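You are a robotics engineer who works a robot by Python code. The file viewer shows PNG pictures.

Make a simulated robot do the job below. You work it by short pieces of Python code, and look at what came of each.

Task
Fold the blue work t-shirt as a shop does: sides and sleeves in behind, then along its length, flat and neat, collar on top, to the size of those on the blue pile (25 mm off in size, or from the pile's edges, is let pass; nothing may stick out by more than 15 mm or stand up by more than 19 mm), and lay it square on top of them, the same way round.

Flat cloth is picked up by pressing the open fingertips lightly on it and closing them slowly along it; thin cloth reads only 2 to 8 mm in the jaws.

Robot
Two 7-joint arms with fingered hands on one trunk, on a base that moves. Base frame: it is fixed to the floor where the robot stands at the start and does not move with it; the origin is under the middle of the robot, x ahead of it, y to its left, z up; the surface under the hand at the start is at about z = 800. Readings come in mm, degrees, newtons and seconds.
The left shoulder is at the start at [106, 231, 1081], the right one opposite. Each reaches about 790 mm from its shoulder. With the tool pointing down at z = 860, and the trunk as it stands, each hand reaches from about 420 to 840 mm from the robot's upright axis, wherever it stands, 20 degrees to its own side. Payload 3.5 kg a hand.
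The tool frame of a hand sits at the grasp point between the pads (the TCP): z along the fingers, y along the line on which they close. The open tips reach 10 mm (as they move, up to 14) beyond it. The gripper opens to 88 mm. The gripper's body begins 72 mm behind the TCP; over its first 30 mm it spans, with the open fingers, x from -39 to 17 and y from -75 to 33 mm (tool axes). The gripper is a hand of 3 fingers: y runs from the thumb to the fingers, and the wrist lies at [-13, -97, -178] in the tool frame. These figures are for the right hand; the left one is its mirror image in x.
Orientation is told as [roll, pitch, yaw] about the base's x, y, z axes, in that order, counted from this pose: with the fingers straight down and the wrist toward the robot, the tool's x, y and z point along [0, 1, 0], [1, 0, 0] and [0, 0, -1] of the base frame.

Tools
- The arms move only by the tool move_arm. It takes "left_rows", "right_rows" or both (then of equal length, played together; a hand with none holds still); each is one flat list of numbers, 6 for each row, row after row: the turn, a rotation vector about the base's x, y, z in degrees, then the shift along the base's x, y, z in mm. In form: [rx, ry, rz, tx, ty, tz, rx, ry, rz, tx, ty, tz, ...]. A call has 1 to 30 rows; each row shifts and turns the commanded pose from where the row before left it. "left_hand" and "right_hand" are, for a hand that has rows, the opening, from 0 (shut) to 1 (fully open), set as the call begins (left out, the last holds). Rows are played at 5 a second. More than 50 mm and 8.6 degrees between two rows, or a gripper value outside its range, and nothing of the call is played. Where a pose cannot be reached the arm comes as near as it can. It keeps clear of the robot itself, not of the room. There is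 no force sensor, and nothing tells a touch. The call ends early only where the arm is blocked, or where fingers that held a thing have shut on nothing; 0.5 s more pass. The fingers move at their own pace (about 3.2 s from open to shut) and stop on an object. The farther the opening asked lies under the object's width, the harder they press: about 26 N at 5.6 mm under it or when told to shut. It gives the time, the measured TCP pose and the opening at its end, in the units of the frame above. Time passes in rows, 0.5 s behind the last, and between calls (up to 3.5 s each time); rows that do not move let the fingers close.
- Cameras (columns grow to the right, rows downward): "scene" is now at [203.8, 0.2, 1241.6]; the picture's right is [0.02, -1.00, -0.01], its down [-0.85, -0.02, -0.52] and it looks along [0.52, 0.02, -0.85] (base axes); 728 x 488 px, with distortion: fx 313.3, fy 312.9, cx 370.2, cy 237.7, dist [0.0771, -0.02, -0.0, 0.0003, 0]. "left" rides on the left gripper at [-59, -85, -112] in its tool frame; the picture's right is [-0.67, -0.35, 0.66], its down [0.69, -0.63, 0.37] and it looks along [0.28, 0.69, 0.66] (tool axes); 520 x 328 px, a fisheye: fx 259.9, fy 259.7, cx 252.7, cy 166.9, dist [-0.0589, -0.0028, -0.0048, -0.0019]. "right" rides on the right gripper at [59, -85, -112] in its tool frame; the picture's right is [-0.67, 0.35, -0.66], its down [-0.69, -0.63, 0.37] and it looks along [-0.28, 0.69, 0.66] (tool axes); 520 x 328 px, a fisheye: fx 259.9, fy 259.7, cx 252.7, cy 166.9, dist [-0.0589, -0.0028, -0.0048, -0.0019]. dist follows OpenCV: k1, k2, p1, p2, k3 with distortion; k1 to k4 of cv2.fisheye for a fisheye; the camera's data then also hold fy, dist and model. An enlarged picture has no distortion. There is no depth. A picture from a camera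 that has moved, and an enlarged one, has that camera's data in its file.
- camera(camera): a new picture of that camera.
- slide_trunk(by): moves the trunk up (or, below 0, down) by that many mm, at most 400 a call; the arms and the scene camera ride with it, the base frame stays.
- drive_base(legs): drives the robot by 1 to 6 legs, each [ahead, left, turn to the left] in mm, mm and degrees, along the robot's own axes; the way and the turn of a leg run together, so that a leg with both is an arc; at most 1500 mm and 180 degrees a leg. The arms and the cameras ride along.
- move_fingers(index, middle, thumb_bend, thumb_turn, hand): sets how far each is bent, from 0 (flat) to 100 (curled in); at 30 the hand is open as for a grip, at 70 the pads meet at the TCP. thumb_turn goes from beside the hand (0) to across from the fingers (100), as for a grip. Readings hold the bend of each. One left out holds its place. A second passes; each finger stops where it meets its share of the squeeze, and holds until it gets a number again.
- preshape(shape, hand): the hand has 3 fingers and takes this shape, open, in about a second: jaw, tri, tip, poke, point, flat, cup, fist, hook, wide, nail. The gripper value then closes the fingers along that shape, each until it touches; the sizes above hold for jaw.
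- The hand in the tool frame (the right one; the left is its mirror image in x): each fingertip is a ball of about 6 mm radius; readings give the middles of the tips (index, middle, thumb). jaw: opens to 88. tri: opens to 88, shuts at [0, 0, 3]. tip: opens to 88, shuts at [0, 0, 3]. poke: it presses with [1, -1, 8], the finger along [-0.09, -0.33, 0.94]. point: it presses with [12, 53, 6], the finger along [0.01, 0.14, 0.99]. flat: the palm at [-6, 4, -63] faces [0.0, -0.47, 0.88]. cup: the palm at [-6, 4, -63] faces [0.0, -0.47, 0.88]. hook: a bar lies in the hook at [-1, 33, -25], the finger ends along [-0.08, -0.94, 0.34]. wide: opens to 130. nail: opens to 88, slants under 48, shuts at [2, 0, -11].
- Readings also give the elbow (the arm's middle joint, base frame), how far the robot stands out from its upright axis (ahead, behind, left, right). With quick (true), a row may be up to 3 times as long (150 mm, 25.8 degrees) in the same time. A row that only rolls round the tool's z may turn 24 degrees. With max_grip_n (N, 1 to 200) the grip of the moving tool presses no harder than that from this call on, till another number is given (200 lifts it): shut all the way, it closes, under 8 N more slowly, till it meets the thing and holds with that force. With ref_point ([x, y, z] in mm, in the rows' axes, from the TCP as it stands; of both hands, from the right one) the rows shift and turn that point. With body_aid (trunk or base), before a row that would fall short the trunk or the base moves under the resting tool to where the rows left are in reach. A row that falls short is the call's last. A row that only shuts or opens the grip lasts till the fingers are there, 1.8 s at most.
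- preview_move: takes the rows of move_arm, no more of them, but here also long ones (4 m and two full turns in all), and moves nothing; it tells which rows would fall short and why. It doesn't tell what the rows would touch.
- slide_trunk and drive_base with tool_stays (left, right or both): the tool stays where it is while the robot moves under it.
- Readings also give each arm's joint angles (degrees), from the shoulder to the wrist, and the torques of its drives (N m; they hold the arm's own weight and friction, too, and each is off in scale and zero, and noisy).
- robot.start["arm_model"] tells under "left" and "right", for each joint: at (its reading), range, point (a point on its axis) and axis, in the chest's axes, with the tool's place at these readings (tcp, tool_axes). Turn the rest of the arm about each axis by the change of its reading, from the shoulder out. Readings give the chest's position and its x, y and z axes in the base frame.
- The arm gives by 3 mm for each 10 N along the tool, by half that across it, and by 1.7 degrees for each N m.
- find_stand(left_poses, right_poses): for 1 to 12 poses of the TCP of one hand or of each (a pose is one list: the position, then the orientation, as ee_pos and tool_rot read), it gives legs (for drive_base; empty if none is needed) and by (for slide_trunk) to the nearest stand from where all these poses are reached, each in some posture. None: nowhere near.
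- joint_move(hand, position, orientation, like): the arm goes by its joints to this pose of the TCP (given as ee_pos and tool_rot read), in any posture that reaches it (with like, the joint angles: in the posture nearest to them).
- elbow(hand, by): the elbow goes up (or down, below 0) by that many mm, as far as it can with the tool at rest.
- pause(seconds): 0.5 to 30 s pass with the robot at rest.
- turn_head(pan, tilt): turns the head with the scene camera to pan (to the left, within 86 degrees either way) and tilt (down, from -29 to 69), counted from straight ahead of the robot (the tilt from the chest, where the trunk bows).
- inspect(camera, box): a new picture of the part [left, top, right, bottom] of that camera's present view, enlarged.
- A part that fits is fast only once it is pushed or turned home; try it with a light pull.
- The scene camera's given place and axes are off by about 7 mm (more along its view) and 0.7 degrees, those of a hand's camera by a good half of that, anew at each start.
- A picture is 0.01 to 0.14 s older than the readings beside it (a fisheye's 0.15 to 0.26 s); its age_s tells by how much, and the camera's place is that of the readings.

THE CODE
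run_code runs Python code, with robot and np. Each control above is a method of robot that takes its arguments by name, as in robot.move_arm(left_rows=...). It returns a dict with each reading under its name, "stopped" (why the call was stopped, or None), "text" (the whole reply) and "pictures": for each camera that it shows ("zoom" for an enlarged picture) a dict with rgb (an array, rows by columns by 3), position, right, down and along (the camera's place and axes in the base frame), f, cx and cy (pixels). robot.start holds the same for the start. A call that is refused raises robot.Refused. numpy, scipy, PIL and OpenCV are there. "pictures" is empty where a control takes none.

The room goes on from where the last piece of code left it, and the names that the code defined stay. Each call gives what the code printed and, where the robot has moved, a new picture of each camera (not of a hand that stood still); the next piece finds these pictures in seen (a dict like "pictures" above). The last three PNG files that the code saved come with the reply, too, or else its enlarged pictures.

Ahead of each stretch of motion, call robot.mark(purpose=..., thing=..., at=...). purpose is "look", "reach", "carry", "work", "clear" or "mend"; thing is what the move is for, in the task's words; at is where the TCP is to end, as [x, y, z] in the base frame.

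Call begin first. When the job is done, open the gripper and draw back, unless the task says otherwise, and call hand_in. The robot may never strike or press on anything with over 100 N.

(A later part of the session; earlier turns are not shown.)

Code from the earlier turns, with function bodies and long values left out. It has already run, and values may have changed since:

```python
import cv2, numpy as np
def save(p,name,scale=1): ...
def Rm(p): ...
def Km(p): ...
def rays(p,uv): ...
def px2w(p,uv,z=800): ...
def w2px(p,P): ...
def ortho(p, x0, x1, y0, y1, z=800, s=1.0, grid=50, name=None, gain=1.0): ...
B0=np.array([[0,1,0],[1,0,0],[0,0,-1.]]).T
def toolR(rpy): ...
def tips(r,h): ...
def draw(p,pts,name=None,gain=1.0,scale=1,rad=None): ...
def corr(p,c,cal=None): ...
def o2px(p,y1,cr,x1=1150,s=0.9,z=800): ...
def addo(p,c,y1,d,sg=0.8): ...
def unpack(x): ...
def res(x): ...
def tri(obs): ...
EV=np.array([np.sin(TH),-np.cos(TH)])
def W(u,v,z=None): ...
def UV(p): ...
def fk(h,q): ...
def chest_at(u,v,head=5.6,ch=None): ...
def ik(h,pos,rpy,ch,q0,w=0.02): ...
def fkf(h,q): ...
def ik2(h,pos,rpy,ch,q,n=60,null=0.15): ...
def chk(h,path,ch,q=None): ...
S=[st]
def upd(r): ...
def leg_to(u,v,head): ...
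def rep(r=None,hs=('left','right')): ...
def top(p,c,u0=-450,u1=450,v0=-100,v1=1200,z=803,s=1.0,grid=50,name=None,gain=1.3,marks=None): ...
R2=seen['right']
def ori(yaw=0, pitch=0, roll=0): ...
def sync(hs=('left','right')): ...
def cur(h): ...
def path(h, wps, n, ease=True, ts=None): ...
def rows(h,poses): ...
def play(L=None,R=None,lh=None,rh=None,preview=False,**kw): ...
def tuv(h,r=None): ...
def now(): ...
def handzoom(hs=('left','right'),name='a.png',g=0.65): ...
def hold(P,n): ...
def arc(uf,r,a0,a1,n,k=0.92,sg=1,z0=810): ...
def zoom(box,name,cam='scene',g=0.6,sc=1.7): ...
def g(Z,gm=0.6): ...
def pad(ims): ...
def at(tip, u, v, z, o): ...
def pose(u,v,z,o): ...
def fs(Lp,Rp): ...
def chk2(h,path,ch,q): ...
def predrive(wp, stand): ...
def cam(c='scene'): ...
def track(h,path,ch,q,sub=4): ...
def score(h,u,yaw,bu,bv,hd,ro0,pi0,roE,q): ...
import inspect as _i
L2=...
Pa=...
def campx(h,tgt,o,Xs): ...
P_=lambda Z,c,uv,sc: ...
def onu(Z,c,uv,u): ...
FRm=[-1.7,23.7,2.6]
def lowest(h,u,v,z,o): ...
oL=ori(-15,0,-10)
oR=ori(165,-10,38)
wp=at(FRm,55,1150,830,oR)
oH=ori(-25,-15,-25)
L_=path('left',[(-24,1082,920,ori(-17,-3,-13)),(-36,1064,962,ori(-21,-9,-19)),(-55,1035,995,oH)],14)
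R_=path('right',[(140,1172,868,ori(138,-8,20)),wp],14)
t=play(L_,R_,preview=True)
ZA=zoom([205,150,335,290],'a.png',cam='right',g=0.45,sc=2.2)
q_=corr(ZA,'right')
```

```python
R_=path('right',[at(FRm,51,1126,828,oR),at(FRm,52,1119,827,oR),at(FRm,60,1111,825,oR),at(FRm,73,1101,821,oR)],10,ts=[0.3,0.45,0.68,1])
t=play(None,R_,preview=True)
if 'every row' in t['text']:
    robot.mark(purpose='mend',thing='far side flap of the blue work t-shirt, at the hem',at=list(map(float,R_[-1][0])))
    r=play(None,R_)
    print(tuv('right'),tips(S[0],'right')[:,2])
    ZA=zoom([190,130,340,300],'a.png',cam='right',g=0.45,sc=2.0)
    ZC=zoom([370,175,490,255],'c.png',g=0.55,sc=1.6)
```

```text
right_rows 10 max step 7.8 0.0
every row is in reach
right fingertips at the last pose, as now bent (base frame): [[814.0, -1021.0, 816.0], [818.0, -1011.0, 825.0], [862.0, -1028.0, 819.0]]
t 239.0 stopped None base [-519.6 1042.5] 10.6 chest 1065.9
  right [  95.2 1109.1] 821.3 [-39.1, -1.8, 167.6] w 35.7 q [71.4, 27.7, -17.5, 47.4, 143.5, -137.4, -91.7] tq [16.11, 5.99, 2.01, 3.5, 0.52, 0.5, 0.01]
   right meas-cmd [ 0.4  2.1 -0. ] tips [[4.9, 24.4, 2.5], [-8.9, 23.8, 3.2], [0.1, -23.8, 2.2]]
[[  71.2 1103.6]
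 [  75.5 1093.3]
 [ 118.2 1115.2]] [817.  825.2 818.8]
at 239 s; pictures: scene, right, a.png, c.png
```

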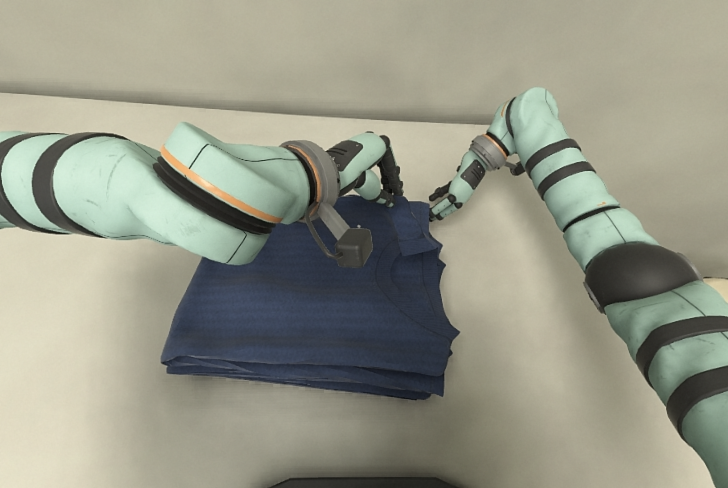

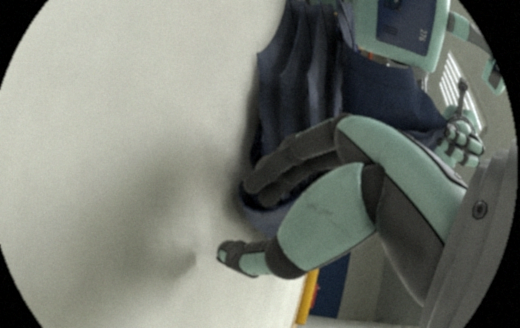

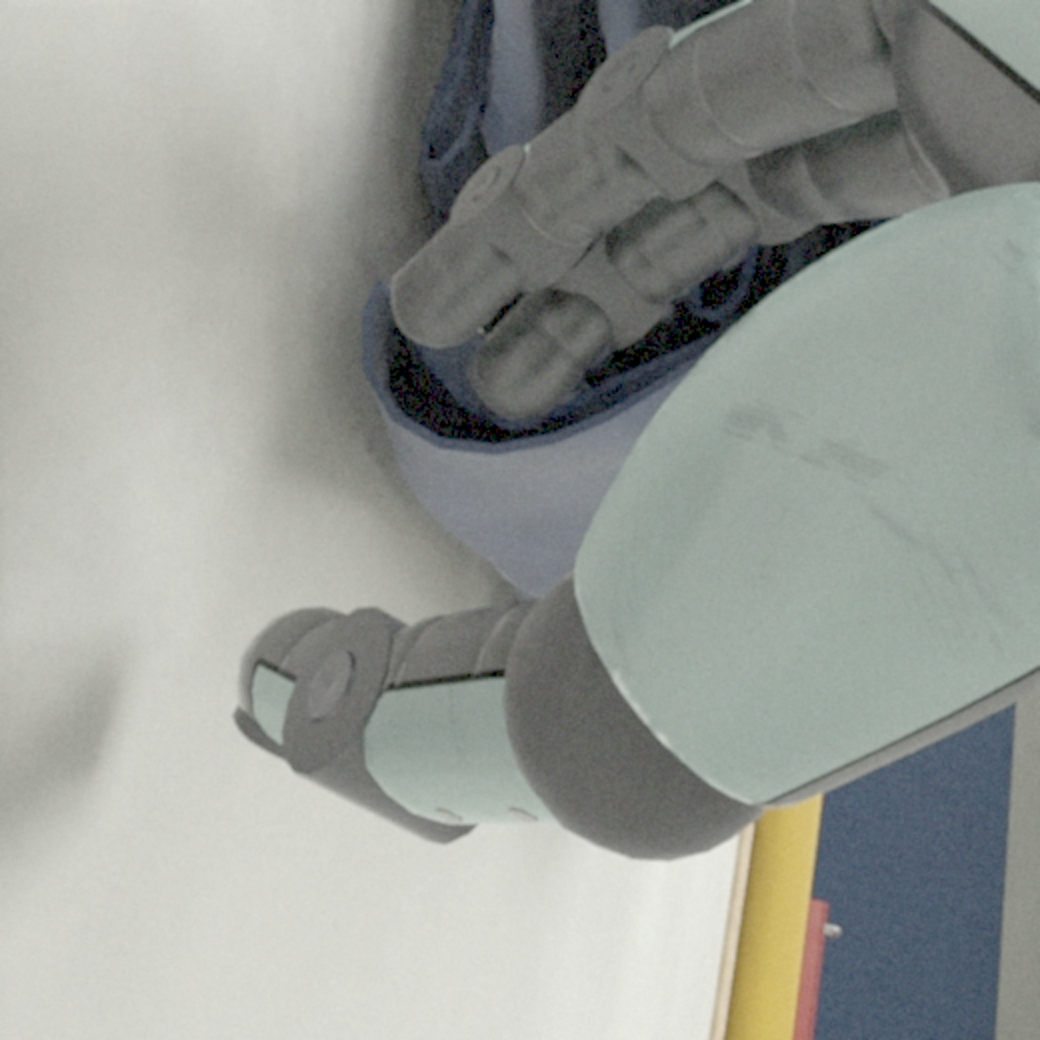

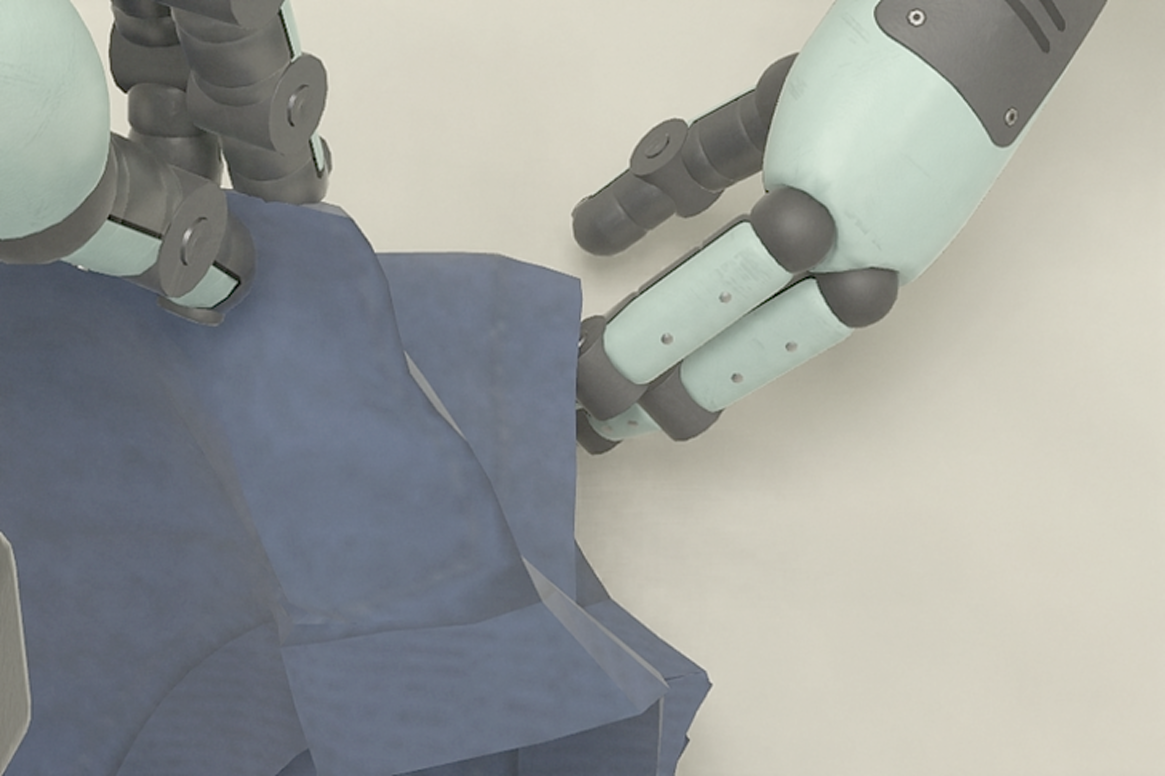

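```python
Pb=cam('scene')
a=top(Pa,'scene',-290,110,730,1200,z=803,s=2,gain=1.7); b=top(Pb,'scene',-290,110,730,1200,z=803,s=2,gain=1.7)
save(np.vstack([a,b]),'a.png')
Zb1=zoom([150,290,480,420],'b.png',g=0.55,sc=1.8)
ZA=zoom([230,20,400,200],'c.png',cam='right',g=0.45,sc=2.0)
```

```text
at 239 s; pictures: a.png, b.png, c.png
```

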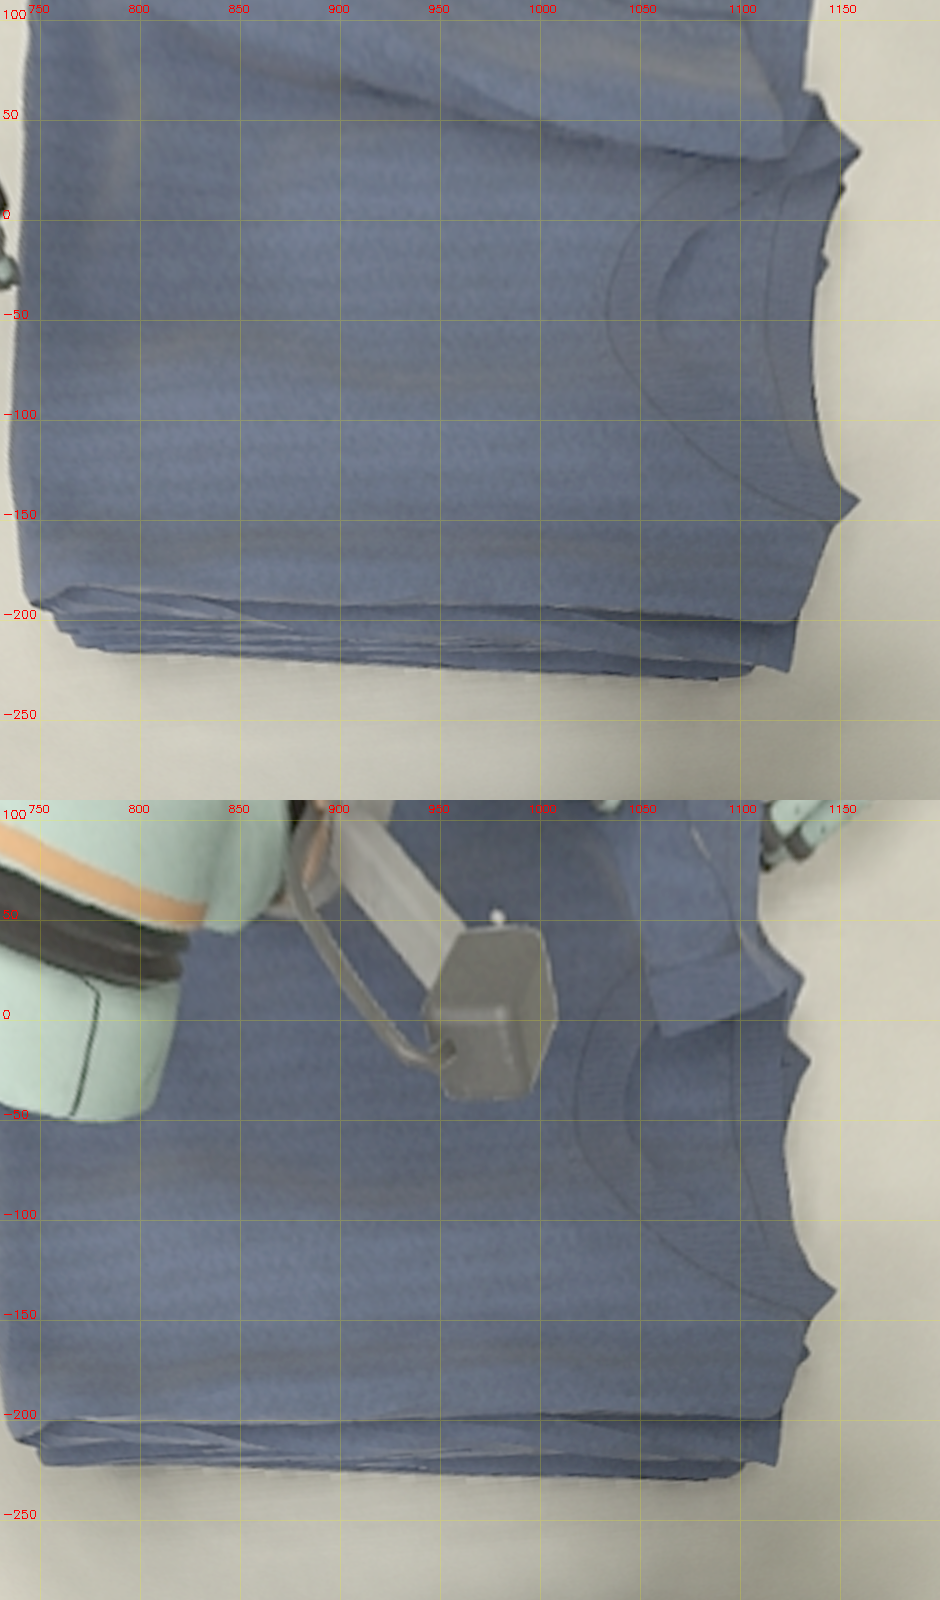

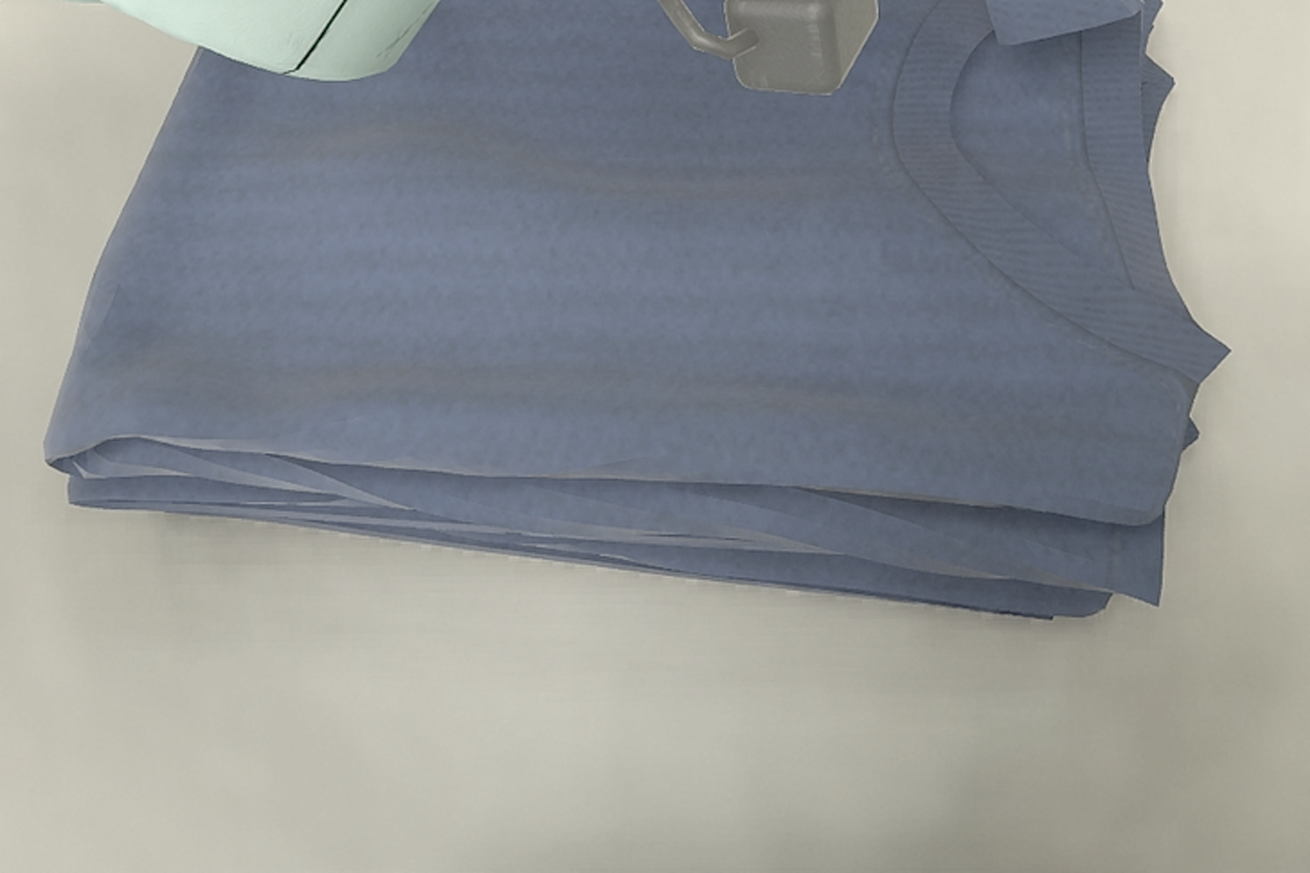

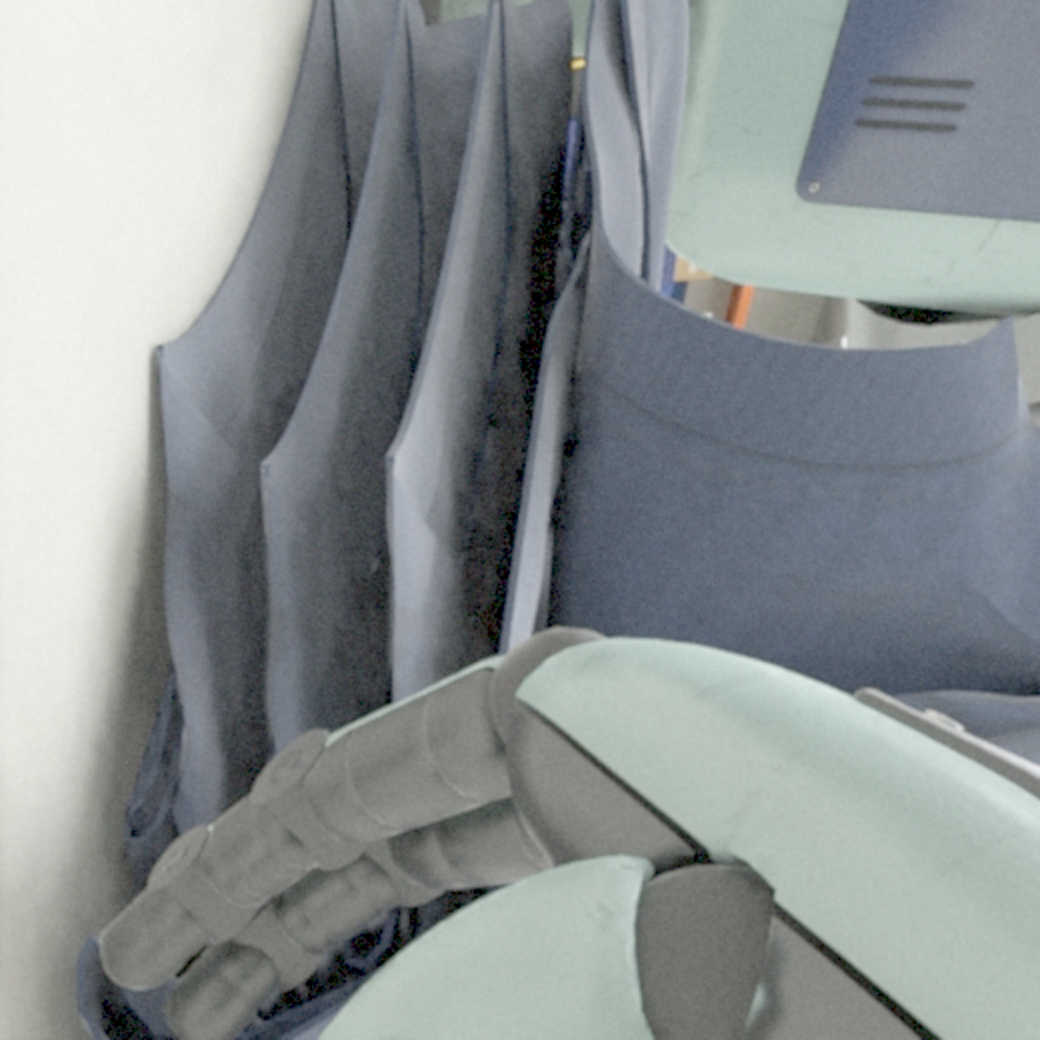

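```python
print('hinge',UV(px2w(corr(ZC,'scene'),[np.array((581,279))/1.6],871)[0]))
print('hem pt',UV(px2w(corr(ZC,'scene'),[np.array((576,540))/1.6],868)[0]))
ZA2=zoom([190,130,340,300],'a.png',cam='right',g=0.45,sc=2.0)
for k,a in {'seam':(385,283),'low':(372,375),'out':(450,448),'out2':(640,400)}.items():
    q=corr(ZA2,'right'); d=rays(q,[np.array(a)/2.0])[0]; o=np.array(q['position'])
    print(k,[np.r_[UV(X),X[2]].round(0) for X in [o+d*(vv-UV(o)[1])/(d[:2]@EV) for vv in (1090,1098,1106)]])
for k,a,z in (('top collar',(707,683),842),): print(k,UV(px2w(corr(ZC,'scene'),[np.array(a)/1.6],z)[0]))
def pts_tool(u,v,z,o,P):
    M=o.as_matrix()@B0
    return np.array([np.r_[UV(W(u,v,z)+M@np.array(p_)),(W(u,v,z)+M@np.array(p_))[2]] for p_ in P]).round(0)
BK=[(5,24,2.5),(-8.5,23.5,3),(5,40,-12),(-8,40,-12),(5,50,-33),(-8,50,-33),(-8,52,-65),(0,-24,2)]
print(pts_tool(*cur('right'),oR,BK))
for yaw,pit,rl in ((165,8,38),(155,8,36),(160,12,36)):
    o=ori(yaw,pit,rl); wp=at(FRm,80,1083,822,o); print(yaw,pit,rl,np.round(wp[:3]),lowest('right',*wp)); print(pts_tool(*wp,BK).tolist())
    t=robot.preview_move(right_rows=rows('right',path('right',[wp],6))); print(t['text'][:140])
```

```text
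hinge [  54.4 1099.8]
hem pt [  -1.2 1097.8]
seam [array([  63., 1090.,  805.]), array([  67., 1098.,  808.]), array([  71., 1106.,  811.])]
low [array([  76., 1090.,  807.]), array([  79., 1098.,  810.]), array([  82., 1106.,  813.])]
out [array([  84., 1090.,  819.]), array([  86., 1098.,  822.]), array([  89., 1106.,  824.])]
out2 [array([  73., 1090.,  840.]), array([  77., 1098.,  842.]), array([  80., 1106.,  843.])]
top collar [  -9.1 1123.5]
[[  71. 1106.  817.]
 [  75. 1096.  825.]
 [  53. 1110.  829.]
 [  57. 1100.  837.]
 [  40. 1119.  845.]
 [  43. 1110.  853.]
 [  36. 1129.  878.]
 [ 118. 1117.  819.]]
165 8 38 [ 103. 1089.  817.] {'cam': [184.0, 1214.0, 848.0], 'wrist': [223.0, 1199.0, 937.0], 'heel': [180.0, 1155.0, 843.0], 'heel2': [194.0, 1111.0, 875.0]}
[[78.0, 1088.0, 818.0], [82.0, 1077.0, 825.0], [65.0, 1095.0, 834.0], [68.0, 1085.0, 841.0], [58.0, 1107.0, 853.0], [61.0, 1097.0, 860.0], [64.0, 1116.0, 886.0], [125.0, 1090.0, 809.0]]
right hand would fall short: row 4, 5, 6 (row 4: the arm is stretched; short by 5.0 mm and 4.0 degrees; the last pose is in reach with the t
155 8 36 [ 101. 1092.  815.] {'cam': [168.0, 1225.0, 846.0], 'wrist': [218.0, 1212.0, 930.0], 'heel': [171.0, 1167.0, 838.0], 'heel2': [195.0, 1124.0, 865.0]}
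[[77.0, 1088.0, 819.0], [83.0, 1078.0, 825.0], [65.0, 1092.0, 836.0], [70.0, 1082.0, 842.0], [59.0, 1102.0, 856.0], [64.0, 1092.0, 863.0], [67.0, 1110.0, 889.0], [122.0, 1097.0, 805.0]]
right hand would fall short: row 4, 5 (row 4: the arm is stretched; short by 5.0 mm and 4.0 degrees; the last pose is in reach with the trun
160 12 36 [ 102. 1090.  815.] {'cam': [183.0, 1215.0, 844.0], 'wrist': [232.0, 1197.0, 927.0], 'heel': [180.0, 1157.0, 836.0], 'heel2': [199.0, 1112.0, 864.0]}
[[78.0, 1088.0, 819.0], [82.0, 1077.0, 825.0], [66.0, 1094.0, 836.0], [70.0, 1084.0, 843.0], [61.0, 1105.0, 856.0], [65.0, 1094.0, 863.0], [70.0, 1112.0, 889.0], [123.0, 1092.0, 805.0]]
right hand would fall short: row 3, 4, 5, 6 (row 3: the arm is stretched; short by 4.0 mm and 4.0 degrees; the last pose is in reach with th
at 239 s; pictures: scene, a.png
```

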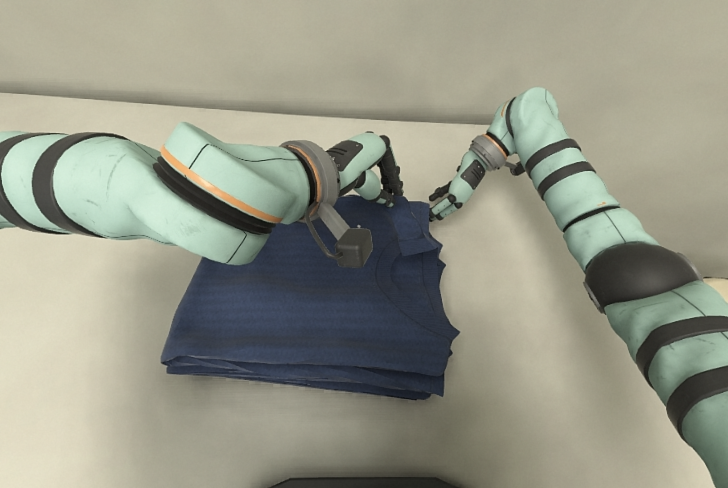

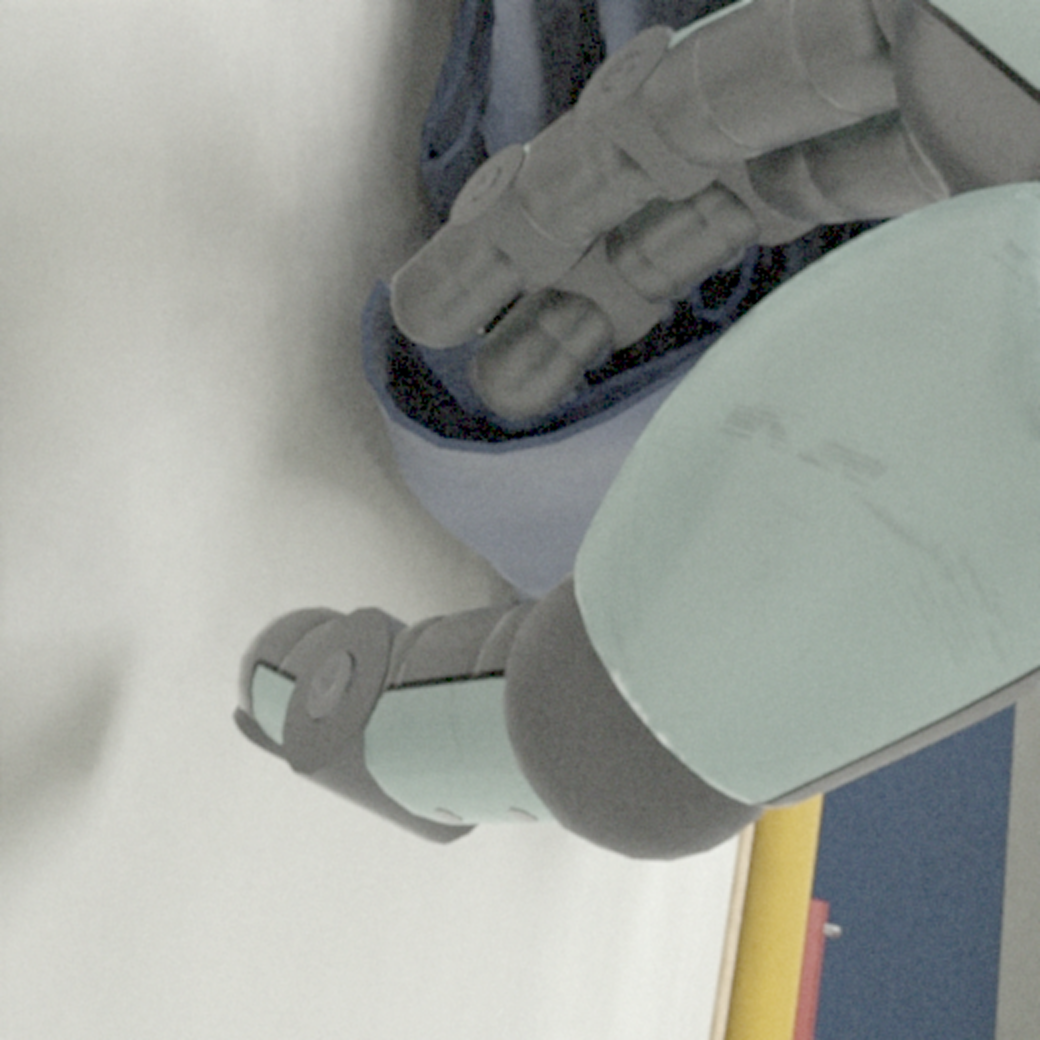

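```python
print(S[0]['stands out'],S[0]['chest position'],S[0]['chest axes'],S[0]['right_elbow'],S[0]['left_elbow'])
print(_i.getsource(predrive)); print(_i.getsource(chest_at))
Zq=zoom([250,0,420,110],'a.png',cam='right',g=0.6,sc=2.0)
save(g(L2,0.7),'b.png',2.2); save(g(R2,0.7),'c.png',2.2)
```

```text
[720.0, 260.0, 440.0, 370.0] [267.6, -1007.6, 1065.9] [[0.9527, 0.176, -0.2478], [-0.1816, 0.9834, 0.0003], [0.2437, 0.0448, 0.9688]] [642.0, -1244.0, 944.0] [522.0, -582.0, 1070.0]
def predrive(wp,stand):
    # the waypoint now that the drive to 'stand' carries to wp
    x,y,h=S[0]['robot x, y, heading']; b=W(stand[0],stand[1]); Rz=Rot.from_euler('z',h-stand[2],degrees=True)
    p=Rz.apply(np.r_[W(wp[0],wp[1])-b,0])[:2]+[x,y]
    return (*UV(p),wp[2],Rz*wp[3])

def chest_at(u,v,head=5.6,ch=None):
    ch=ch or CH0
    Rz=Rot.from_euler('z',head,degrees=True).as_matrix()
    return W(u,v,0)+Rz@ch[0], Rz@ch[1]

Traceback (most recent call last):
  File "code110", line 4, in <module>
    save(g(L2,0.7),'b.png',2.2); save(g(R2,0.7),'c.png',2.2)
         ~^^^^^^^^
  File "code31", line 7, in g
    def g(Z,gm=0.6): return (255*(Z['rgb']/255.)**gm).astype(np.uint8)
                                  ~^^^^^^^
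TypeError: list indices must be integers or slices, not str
at 239 s; pictures: a.png
```

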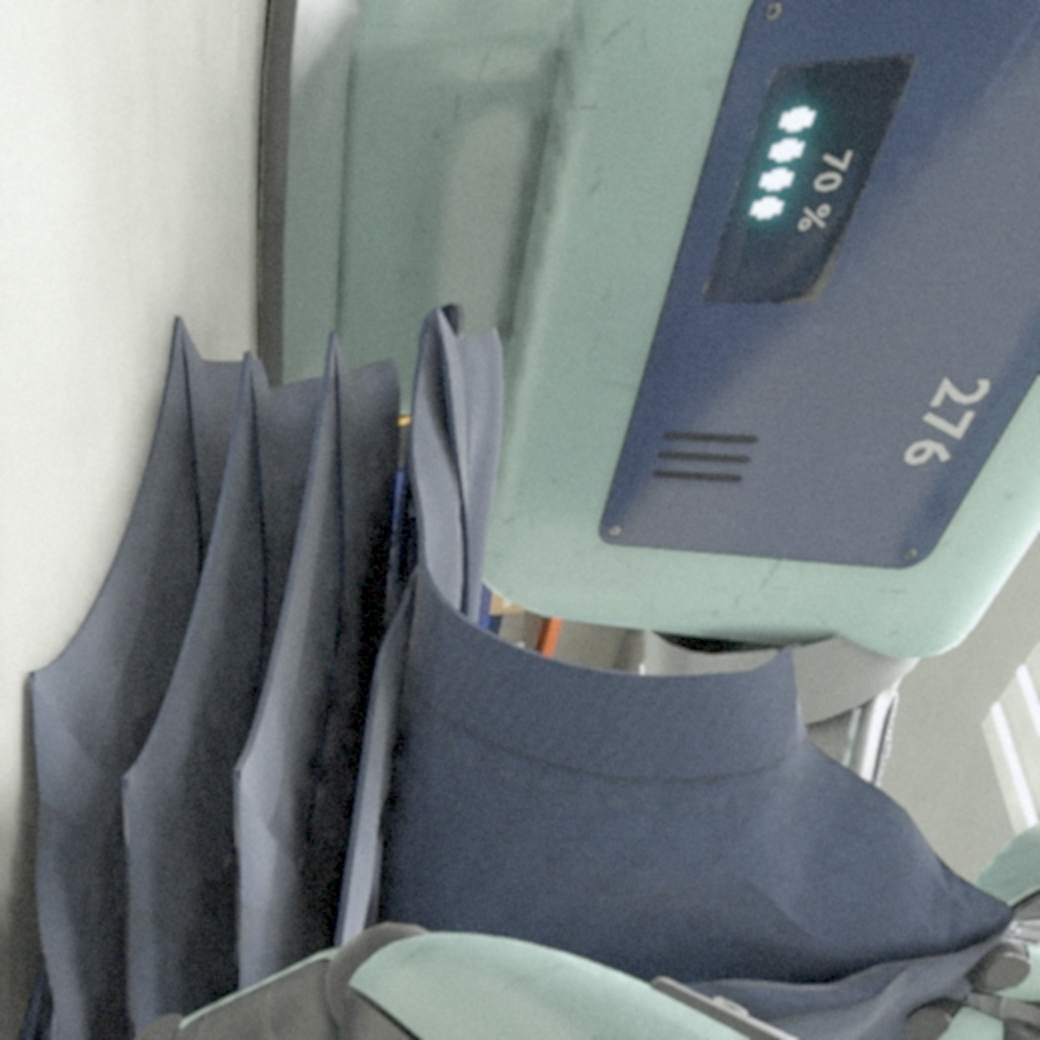

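```python
def ptsf(u,v,z,o,P):
    M=o.as_matrix()@B0; X=W(u,v,z)+np.array(P,float)@M.T
    return np.c_[UV(X),X[:,2]]
def boxd(X):  # distance outside the pile's far right top corner region (negative inside)
    d=X-np.array([56,1108,861]); return np.where((d>0).any(1),np.linalg.norm(np.maximum(d,0),axis=1),d.max(1))
BK2=[(5,40,-12),(-8,40,-12),(5,45,-22),(-8,45,-22),(5,50,-33),(-8,50,-33),(-8,51,-48),(5,51,-48),(-8,52,-65)]
print('now',boxd(ptsf(*cur('right'),oR,BK2)).round(0))
res=[]
for yaw in (160,170,180):
  for pit in (-20,-14,-8,-2):
    for rl in (45,52,58):
        o=ori(yaw,pit,rl); wp=at(FRm,82,1081,827,o); lo=lowest('right',*wp)
        c=boxd(ptsf(*wp,BK2)).min()
        if lo['cam'][2]<836: continue
        res.append((c,yaw,pit,rl,lo['cam'][2],lo['wrist'],wp))
res.sort(key=lambda x:-x[0]); n=0
for c,yaw,pit,rl,cz,wr,wp in res:
    if np.linalg.norm(np.array(wr)-[-395,1280,1080])>605: continue
    t=robot.preview_move(right_rows=rows('right',path('right',[wp],6))); print(round(c,1),yaw,pit,rl,cz,wr,t['text'][:75].replace('\n',' ')); n+=1
    if n>11: break
```

```text
now [ 2.  1.  6. -3. 11.  2. 11. 20. 27.]
-3.5 170 -8 45 861.0 [177.0, 1226.0, 958.0] every row is in reach right fingertips at the last pose, as now bent (base 
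-3.5 170 -8 52 843.0 [177.0, 1241.0, 940.0] every row is in reach right fingertips at the last pose, as now bent (base 
-3.5 180 -8 58 844.0 [176.0, 1241.0, 940.0] every row is in reach right fingertips at the last pose, as now bent (base 
-5.0 180 -8 45 875.0 [176.0, 1211.0, 973.0] every row is in reach right fingertips at the last pose, as now bent (base 
-5.0 180 -8 52 858.0 [176.0, 1228.0, 956.0] every row is in reach right fingertips at the last pose, as now bent (base 
-5.7 160 -8 45 849.0 [173.0, 1241.0, 943.0] every row is in reach right fingertips at the last pose, as now bent (base 
-6.2 170 -14 45 867.0 [156.0, 1233.0, 965.0] every row is in reach right fingertips at the last pose, as now bent (base 
-6.4 180 -14 58 848.0 [155.0, 1248.0, 945.0] every row is in reach right fingertips at the last pose, as now bent (base 
-6.7 170 -14 52 848.0 [156.0, 1248.0, 945.0] every row is in reach right fingertips at the last pose, as now bent (base 
-8.1 180 -14 45 881.0 [155.0, 1218.0, 980.0] every row is in reach right fingertips at the last pose, as now bent (base 
-8.1 180 -14 52 864.0 [155.0, 1235.0, 962.0] every row is in reach right fingertips at the last pose, as now bent (base 
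-8.7 170 -20 45 871.0 [134.0, 1237.0, 969.0] every row is in reach right fingertips at the last pose, as now bent (base
at 239 s; pictures: scene
```

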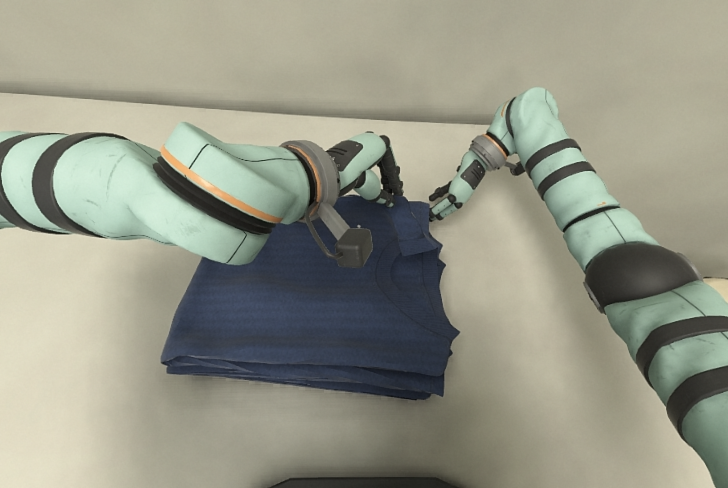

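```python
oR2=ori(170,-8,50)
R_=path('right',[at(FRm,78,1095,824,ori(168,-8.5,46)),at(FRm,85,1081,828,oR2)],7)
print([boxd(ptsf(*np.r_[UV(p_),p_[2]],o_,BK2)).min().round(1) for p_,o_ in R_])
t=play(None,R_,preview=True)
if 'every row' in t['text']:
    robot.mark(purpose='mend',thing='far side flap of the blue work t-shirt, at the hem',at=list(map(float,R_[-1][0])))
    r=play(None,R_)
    print(tuv('right'),tips(S[0],'right')[:,2])
    ZA=zoom([190,130,340,300],'a.png',cam='right',g=0.45,sc=2.0)
    ZC=zoom([370,175,490,255],'c.png',g=0.55,sc=1.6)
    print('hinge?',UV(px2w(corr(ZC,'scene'),[np.array((581,279))/1.6],871)[0]))
```

```text
[np.float64(-2.6), np.float64(-2.4), np.float64(-2.9), np.float64(-1.8), np.float64(-0.3), np.float64(-2.8), np.float64(-1.6)]
right_rows 7 max step 7.6 2.3
every row is in reach
right fingertips at the last pose, as now bent (base frame): [[824.0, -999.0, 822.0], [826.0, -991.0, 833.0], [873.0, -1003.0, 825.0]]
t 240.9 stopped None base [-519.6 1042.5] 10.6 chest 1065.9
  right [ 108.8 1086.9] 826.9 [-50.4, -2.5, 173.1] w 35.1 q [78.9, 22.6, -12.9, 27.2, 145.0, -141.6, -107.6] tq [16.04, 7.2, 1.17, 3.75, 0.38, 0.46, 0.04]
   right meas-cmd [ 1.1  2.4 -0.4] tips [[4.9, 24.4, 2.5], [-10.0, 23.0, 4.7], [0.1, -23.8, 2.2]]
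[[  84.5 1082.7]
 [  88.7 1072.2]
 [ 132.3 1090.4]] [822.6 832.6 824.4]
hinge? [  54.4 1099.5]
at 241 s; pictures: scene, right, a.png, c.png
```

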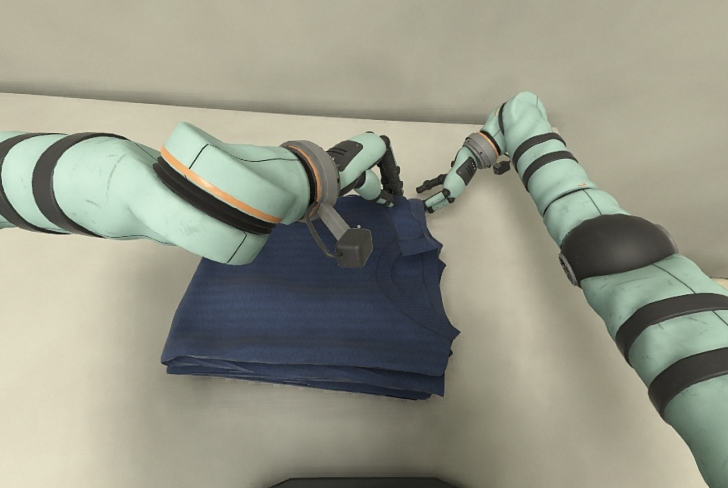

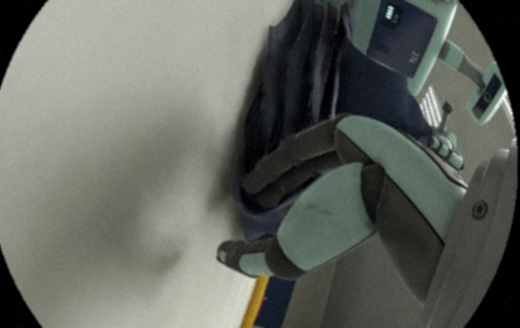

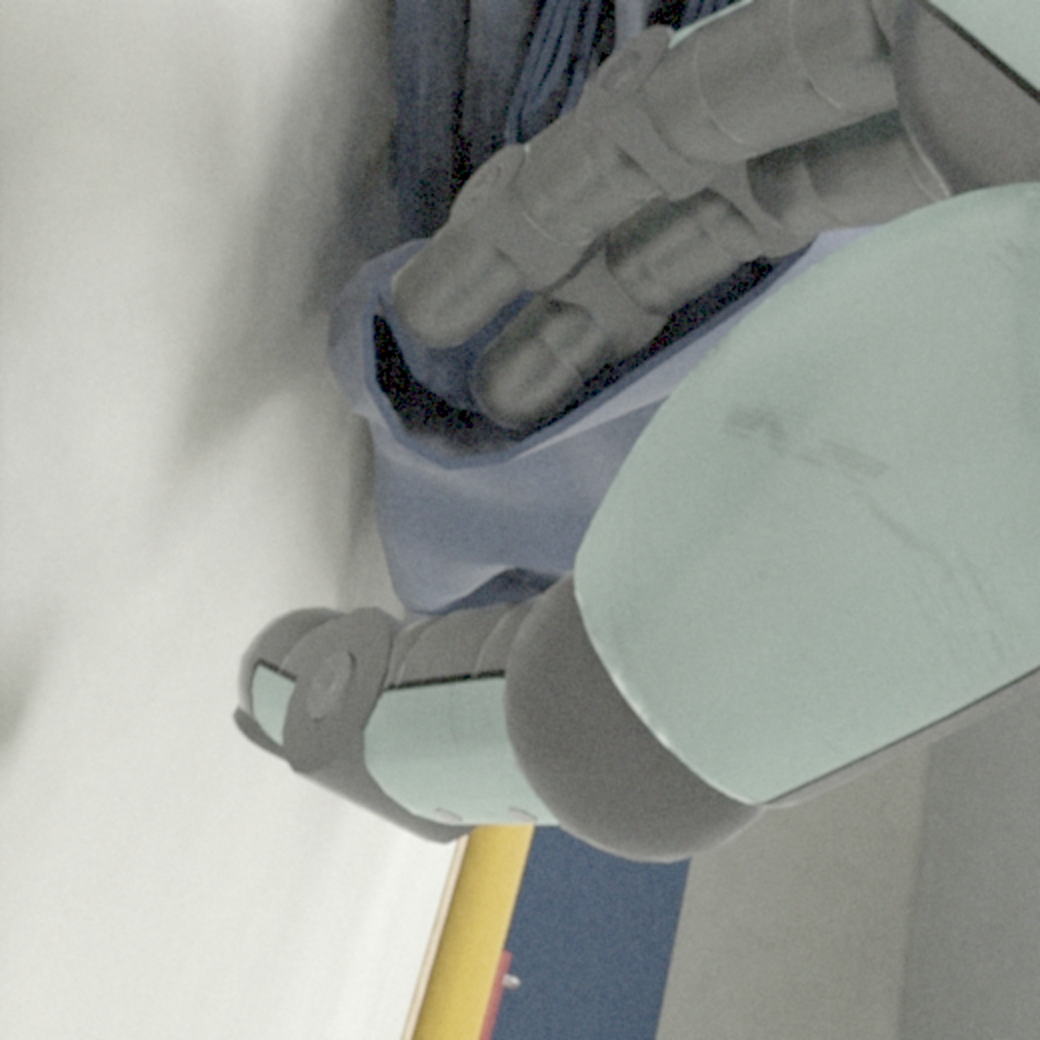

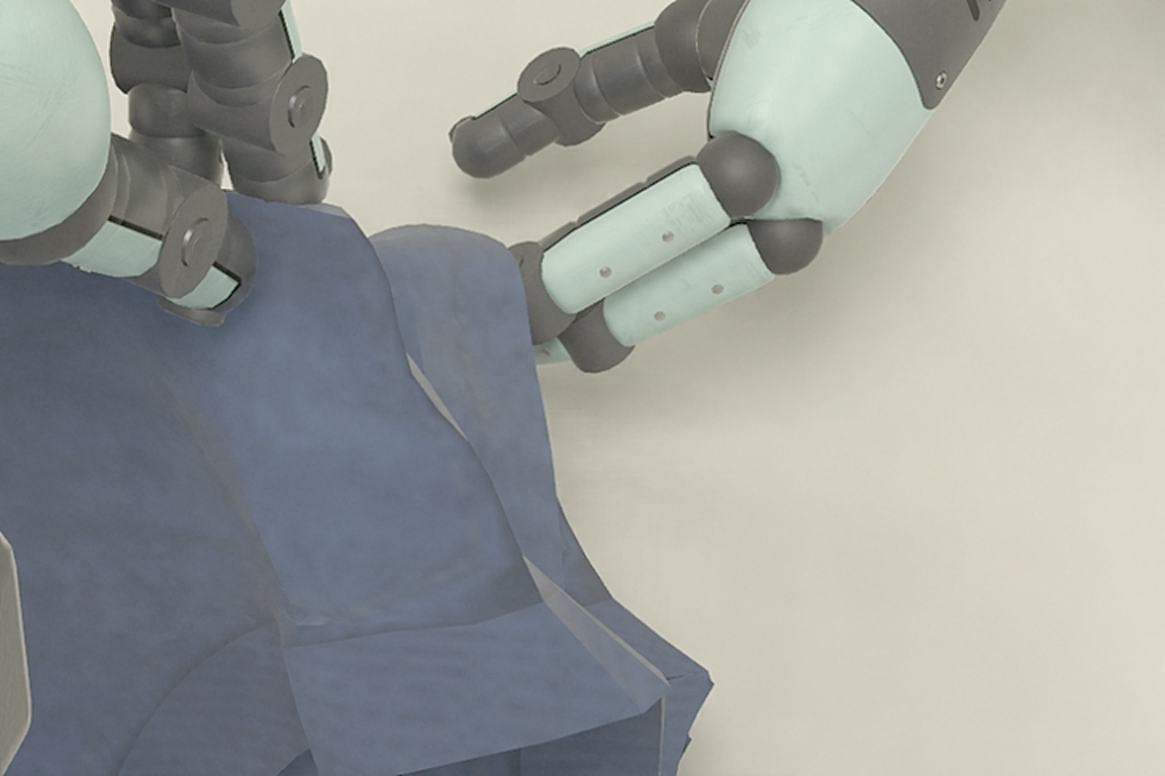

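```python
c0=cur('right')
R_=hold(path('right',[(c0[0]-3,c0[1]-9,c0[2]+6,ori(178,-9,50))],6),3)
t=play(None,R_,preview=True)
if 'every row' in t['text']:
    robot.mark(purpose='mend',thing='far side flap of the blue work t-shirt, at the hem',at=list(map(float,R_[-1][0])))
    r=play(None,R_,rh=0)
    print(tuv('right'),tips(S[0],'right')[:,2])
    ZA=zoom([190,150,320,290],'a.png',cam='right',g=0.45,sc=2.0)
    ZC=zoom([370,165,490,245],'c.png',g=0.55,sc=1.6)
```

```text
right_rows 9 max step 2.3 1.7
every row is in reach
right fingertips at the last pose, as now bent (base frame): [[821.0, -993.0, 826.0], [822.0, -982.0, 837.0], [869.0, -992.0, 834.0]]
t 243.8 stopped None base [-519.6 1042.5] 10.6 chest 1065.9
  right [ 104.5 1078.7] 833.6 [-50.7, 4.2, 177.3] w 0.0 q [76.0, 23.1, -13.6, 37.7, 143.1, -141.0, -108.0] tq [16.09, 6.64, 1.54, 3.57, 0.47, 0.34, 0.01]
   right meas-cmd [-0.1  1.4  0.3] tips [[5.0, -1.4, 1.8], [-9.2, -2.1, 3.4], [-2.0, 1.0, 2.9]]
[[ 106.  1080.8]
 [ 107.5 1070.6]
 [ 104.1 1075.1]] [828.7 838.7 833.2]
at 244 s; pictures: scene, right, a.png, c.png
```

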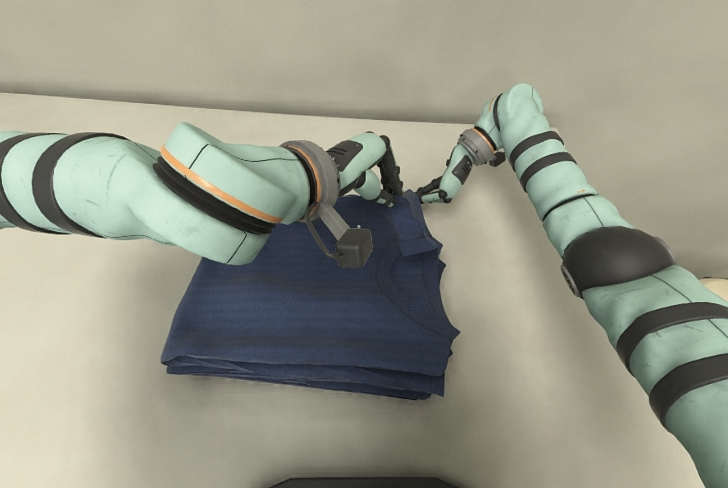

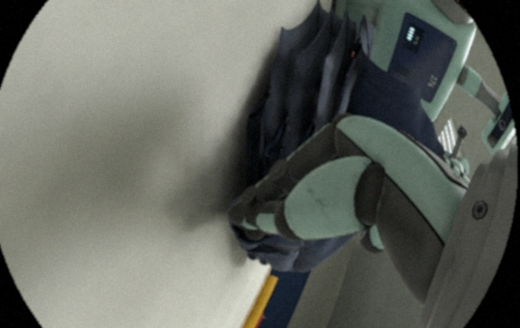

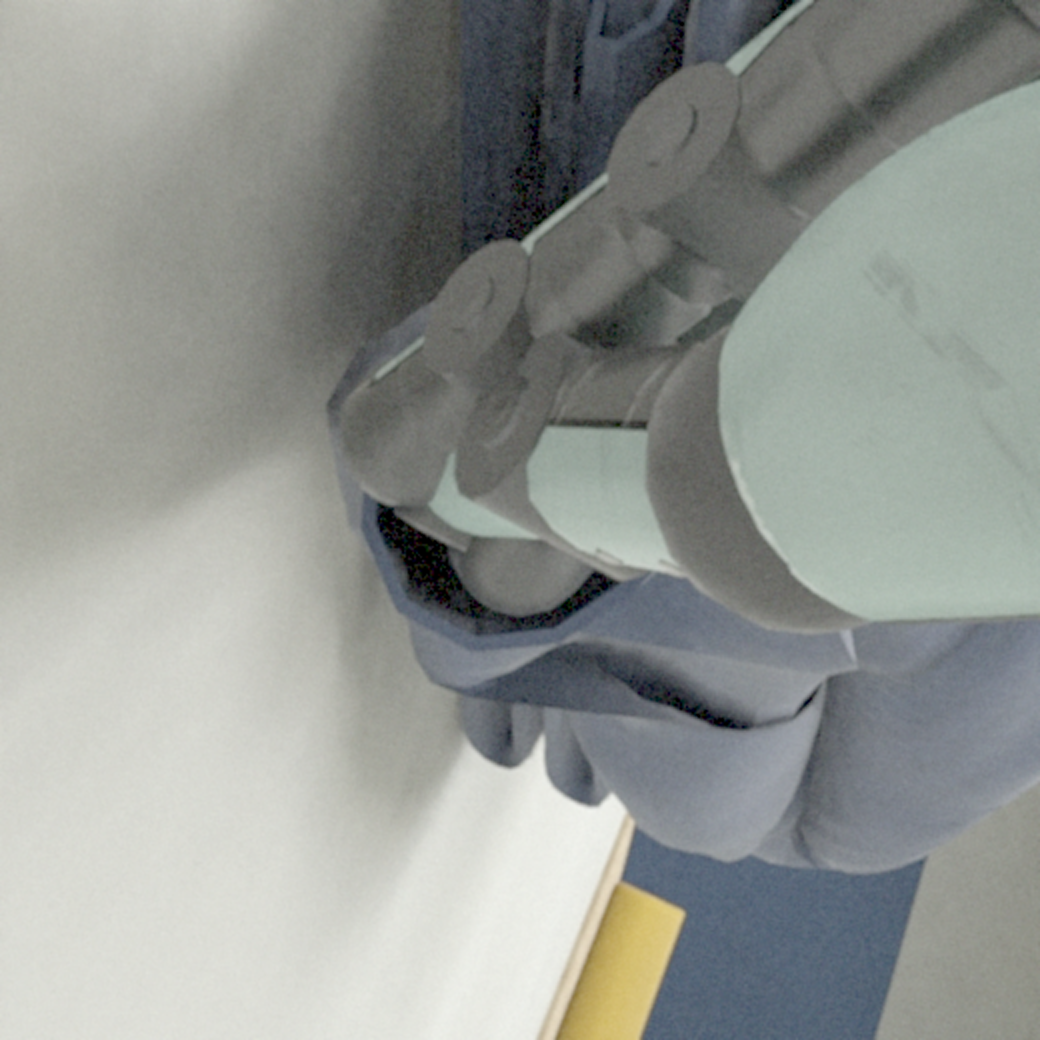

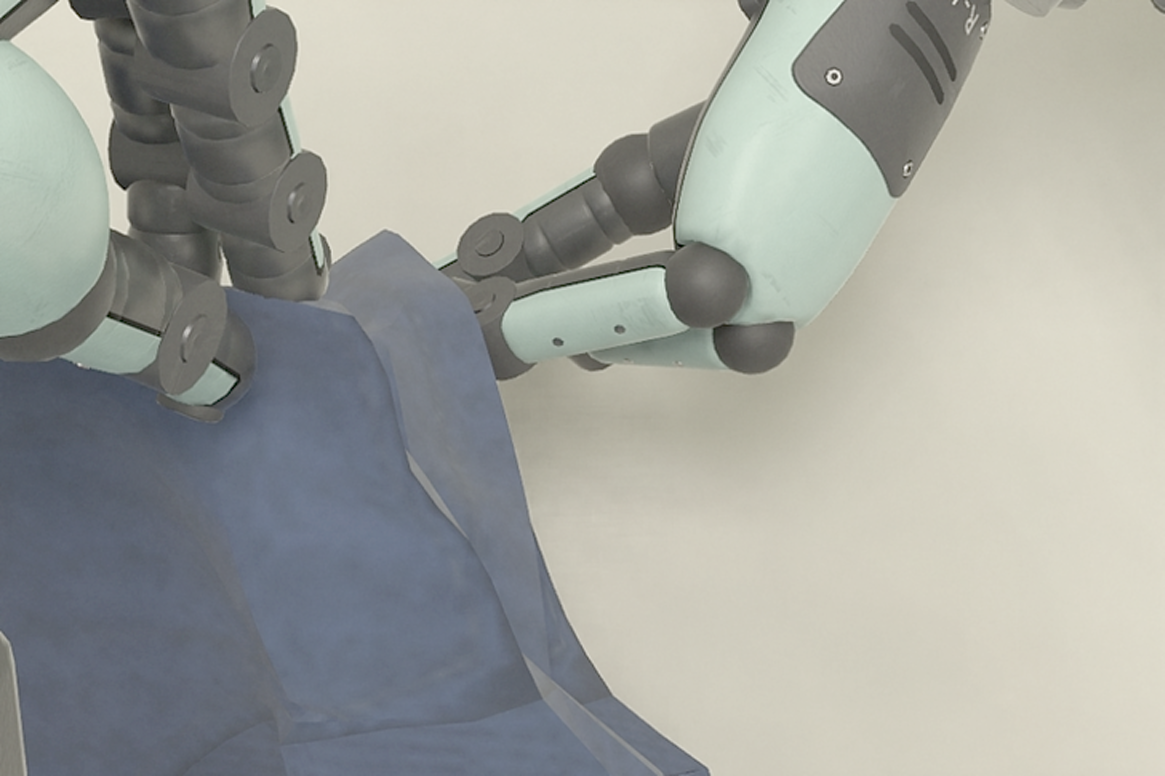

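```python
R_=path('right',[(110,1073,860,ori(182,-10,50)),(100,1070,888,ori(186,-10,50)),(72,1068,908,ori(190,-8,50)),(45,1068,910,ori(192,-6,50))],12)
t=play(None,R_,preview=True)
if 'every row' in t['text']:
    robot.mark(purpose='mend',thing='far side flap of the blue work t-shirt: fold it back in',at=list(map(float,R_[-1][0])))
    r=play(None,R_)
    ZA=zoom([150,110,350,320],'a.png',cam='right',g=0.5,sc=2.0)
    ZB=zoom([230,130,420,290],'b.png',cam='left',g=0.6,sc=2.0)
    ZC=zoom([350,150,490,260],'c.png',g=0.55,sc=1.6)
```

```text
right_rows 12 max step 13.1 1.7
every row is in reach
right fingertips at the last pose, as now bent (base frame): [[788.0, -988.0, 905.0], [784.0, -978.0, 915.0], [783.0, -984.0, 909.0]]
t 247.3 stopped None base [-519.6 1042.5] 10.6 chest 1065.0
  right [  45.5 1065.5] 910.1 [-49.1, 13.0, -171.1] w 0.0 q [73.7, 33.0, -24.7, 69.4, 158.0, -139.4, -96.0] tq [15.22, 5.9, 2.91, 2.5, 0.34, 0.39, 0.01]
   right meas-cmd [0.3 2.5 0.1] tips [[6.7, 2.5, 4.3], [-9.0, 1.7, 3.2], [-1.2, -1.8, 0.7]]
at 247 s; pictures: scene, right, a.png, b.png, c.png
```

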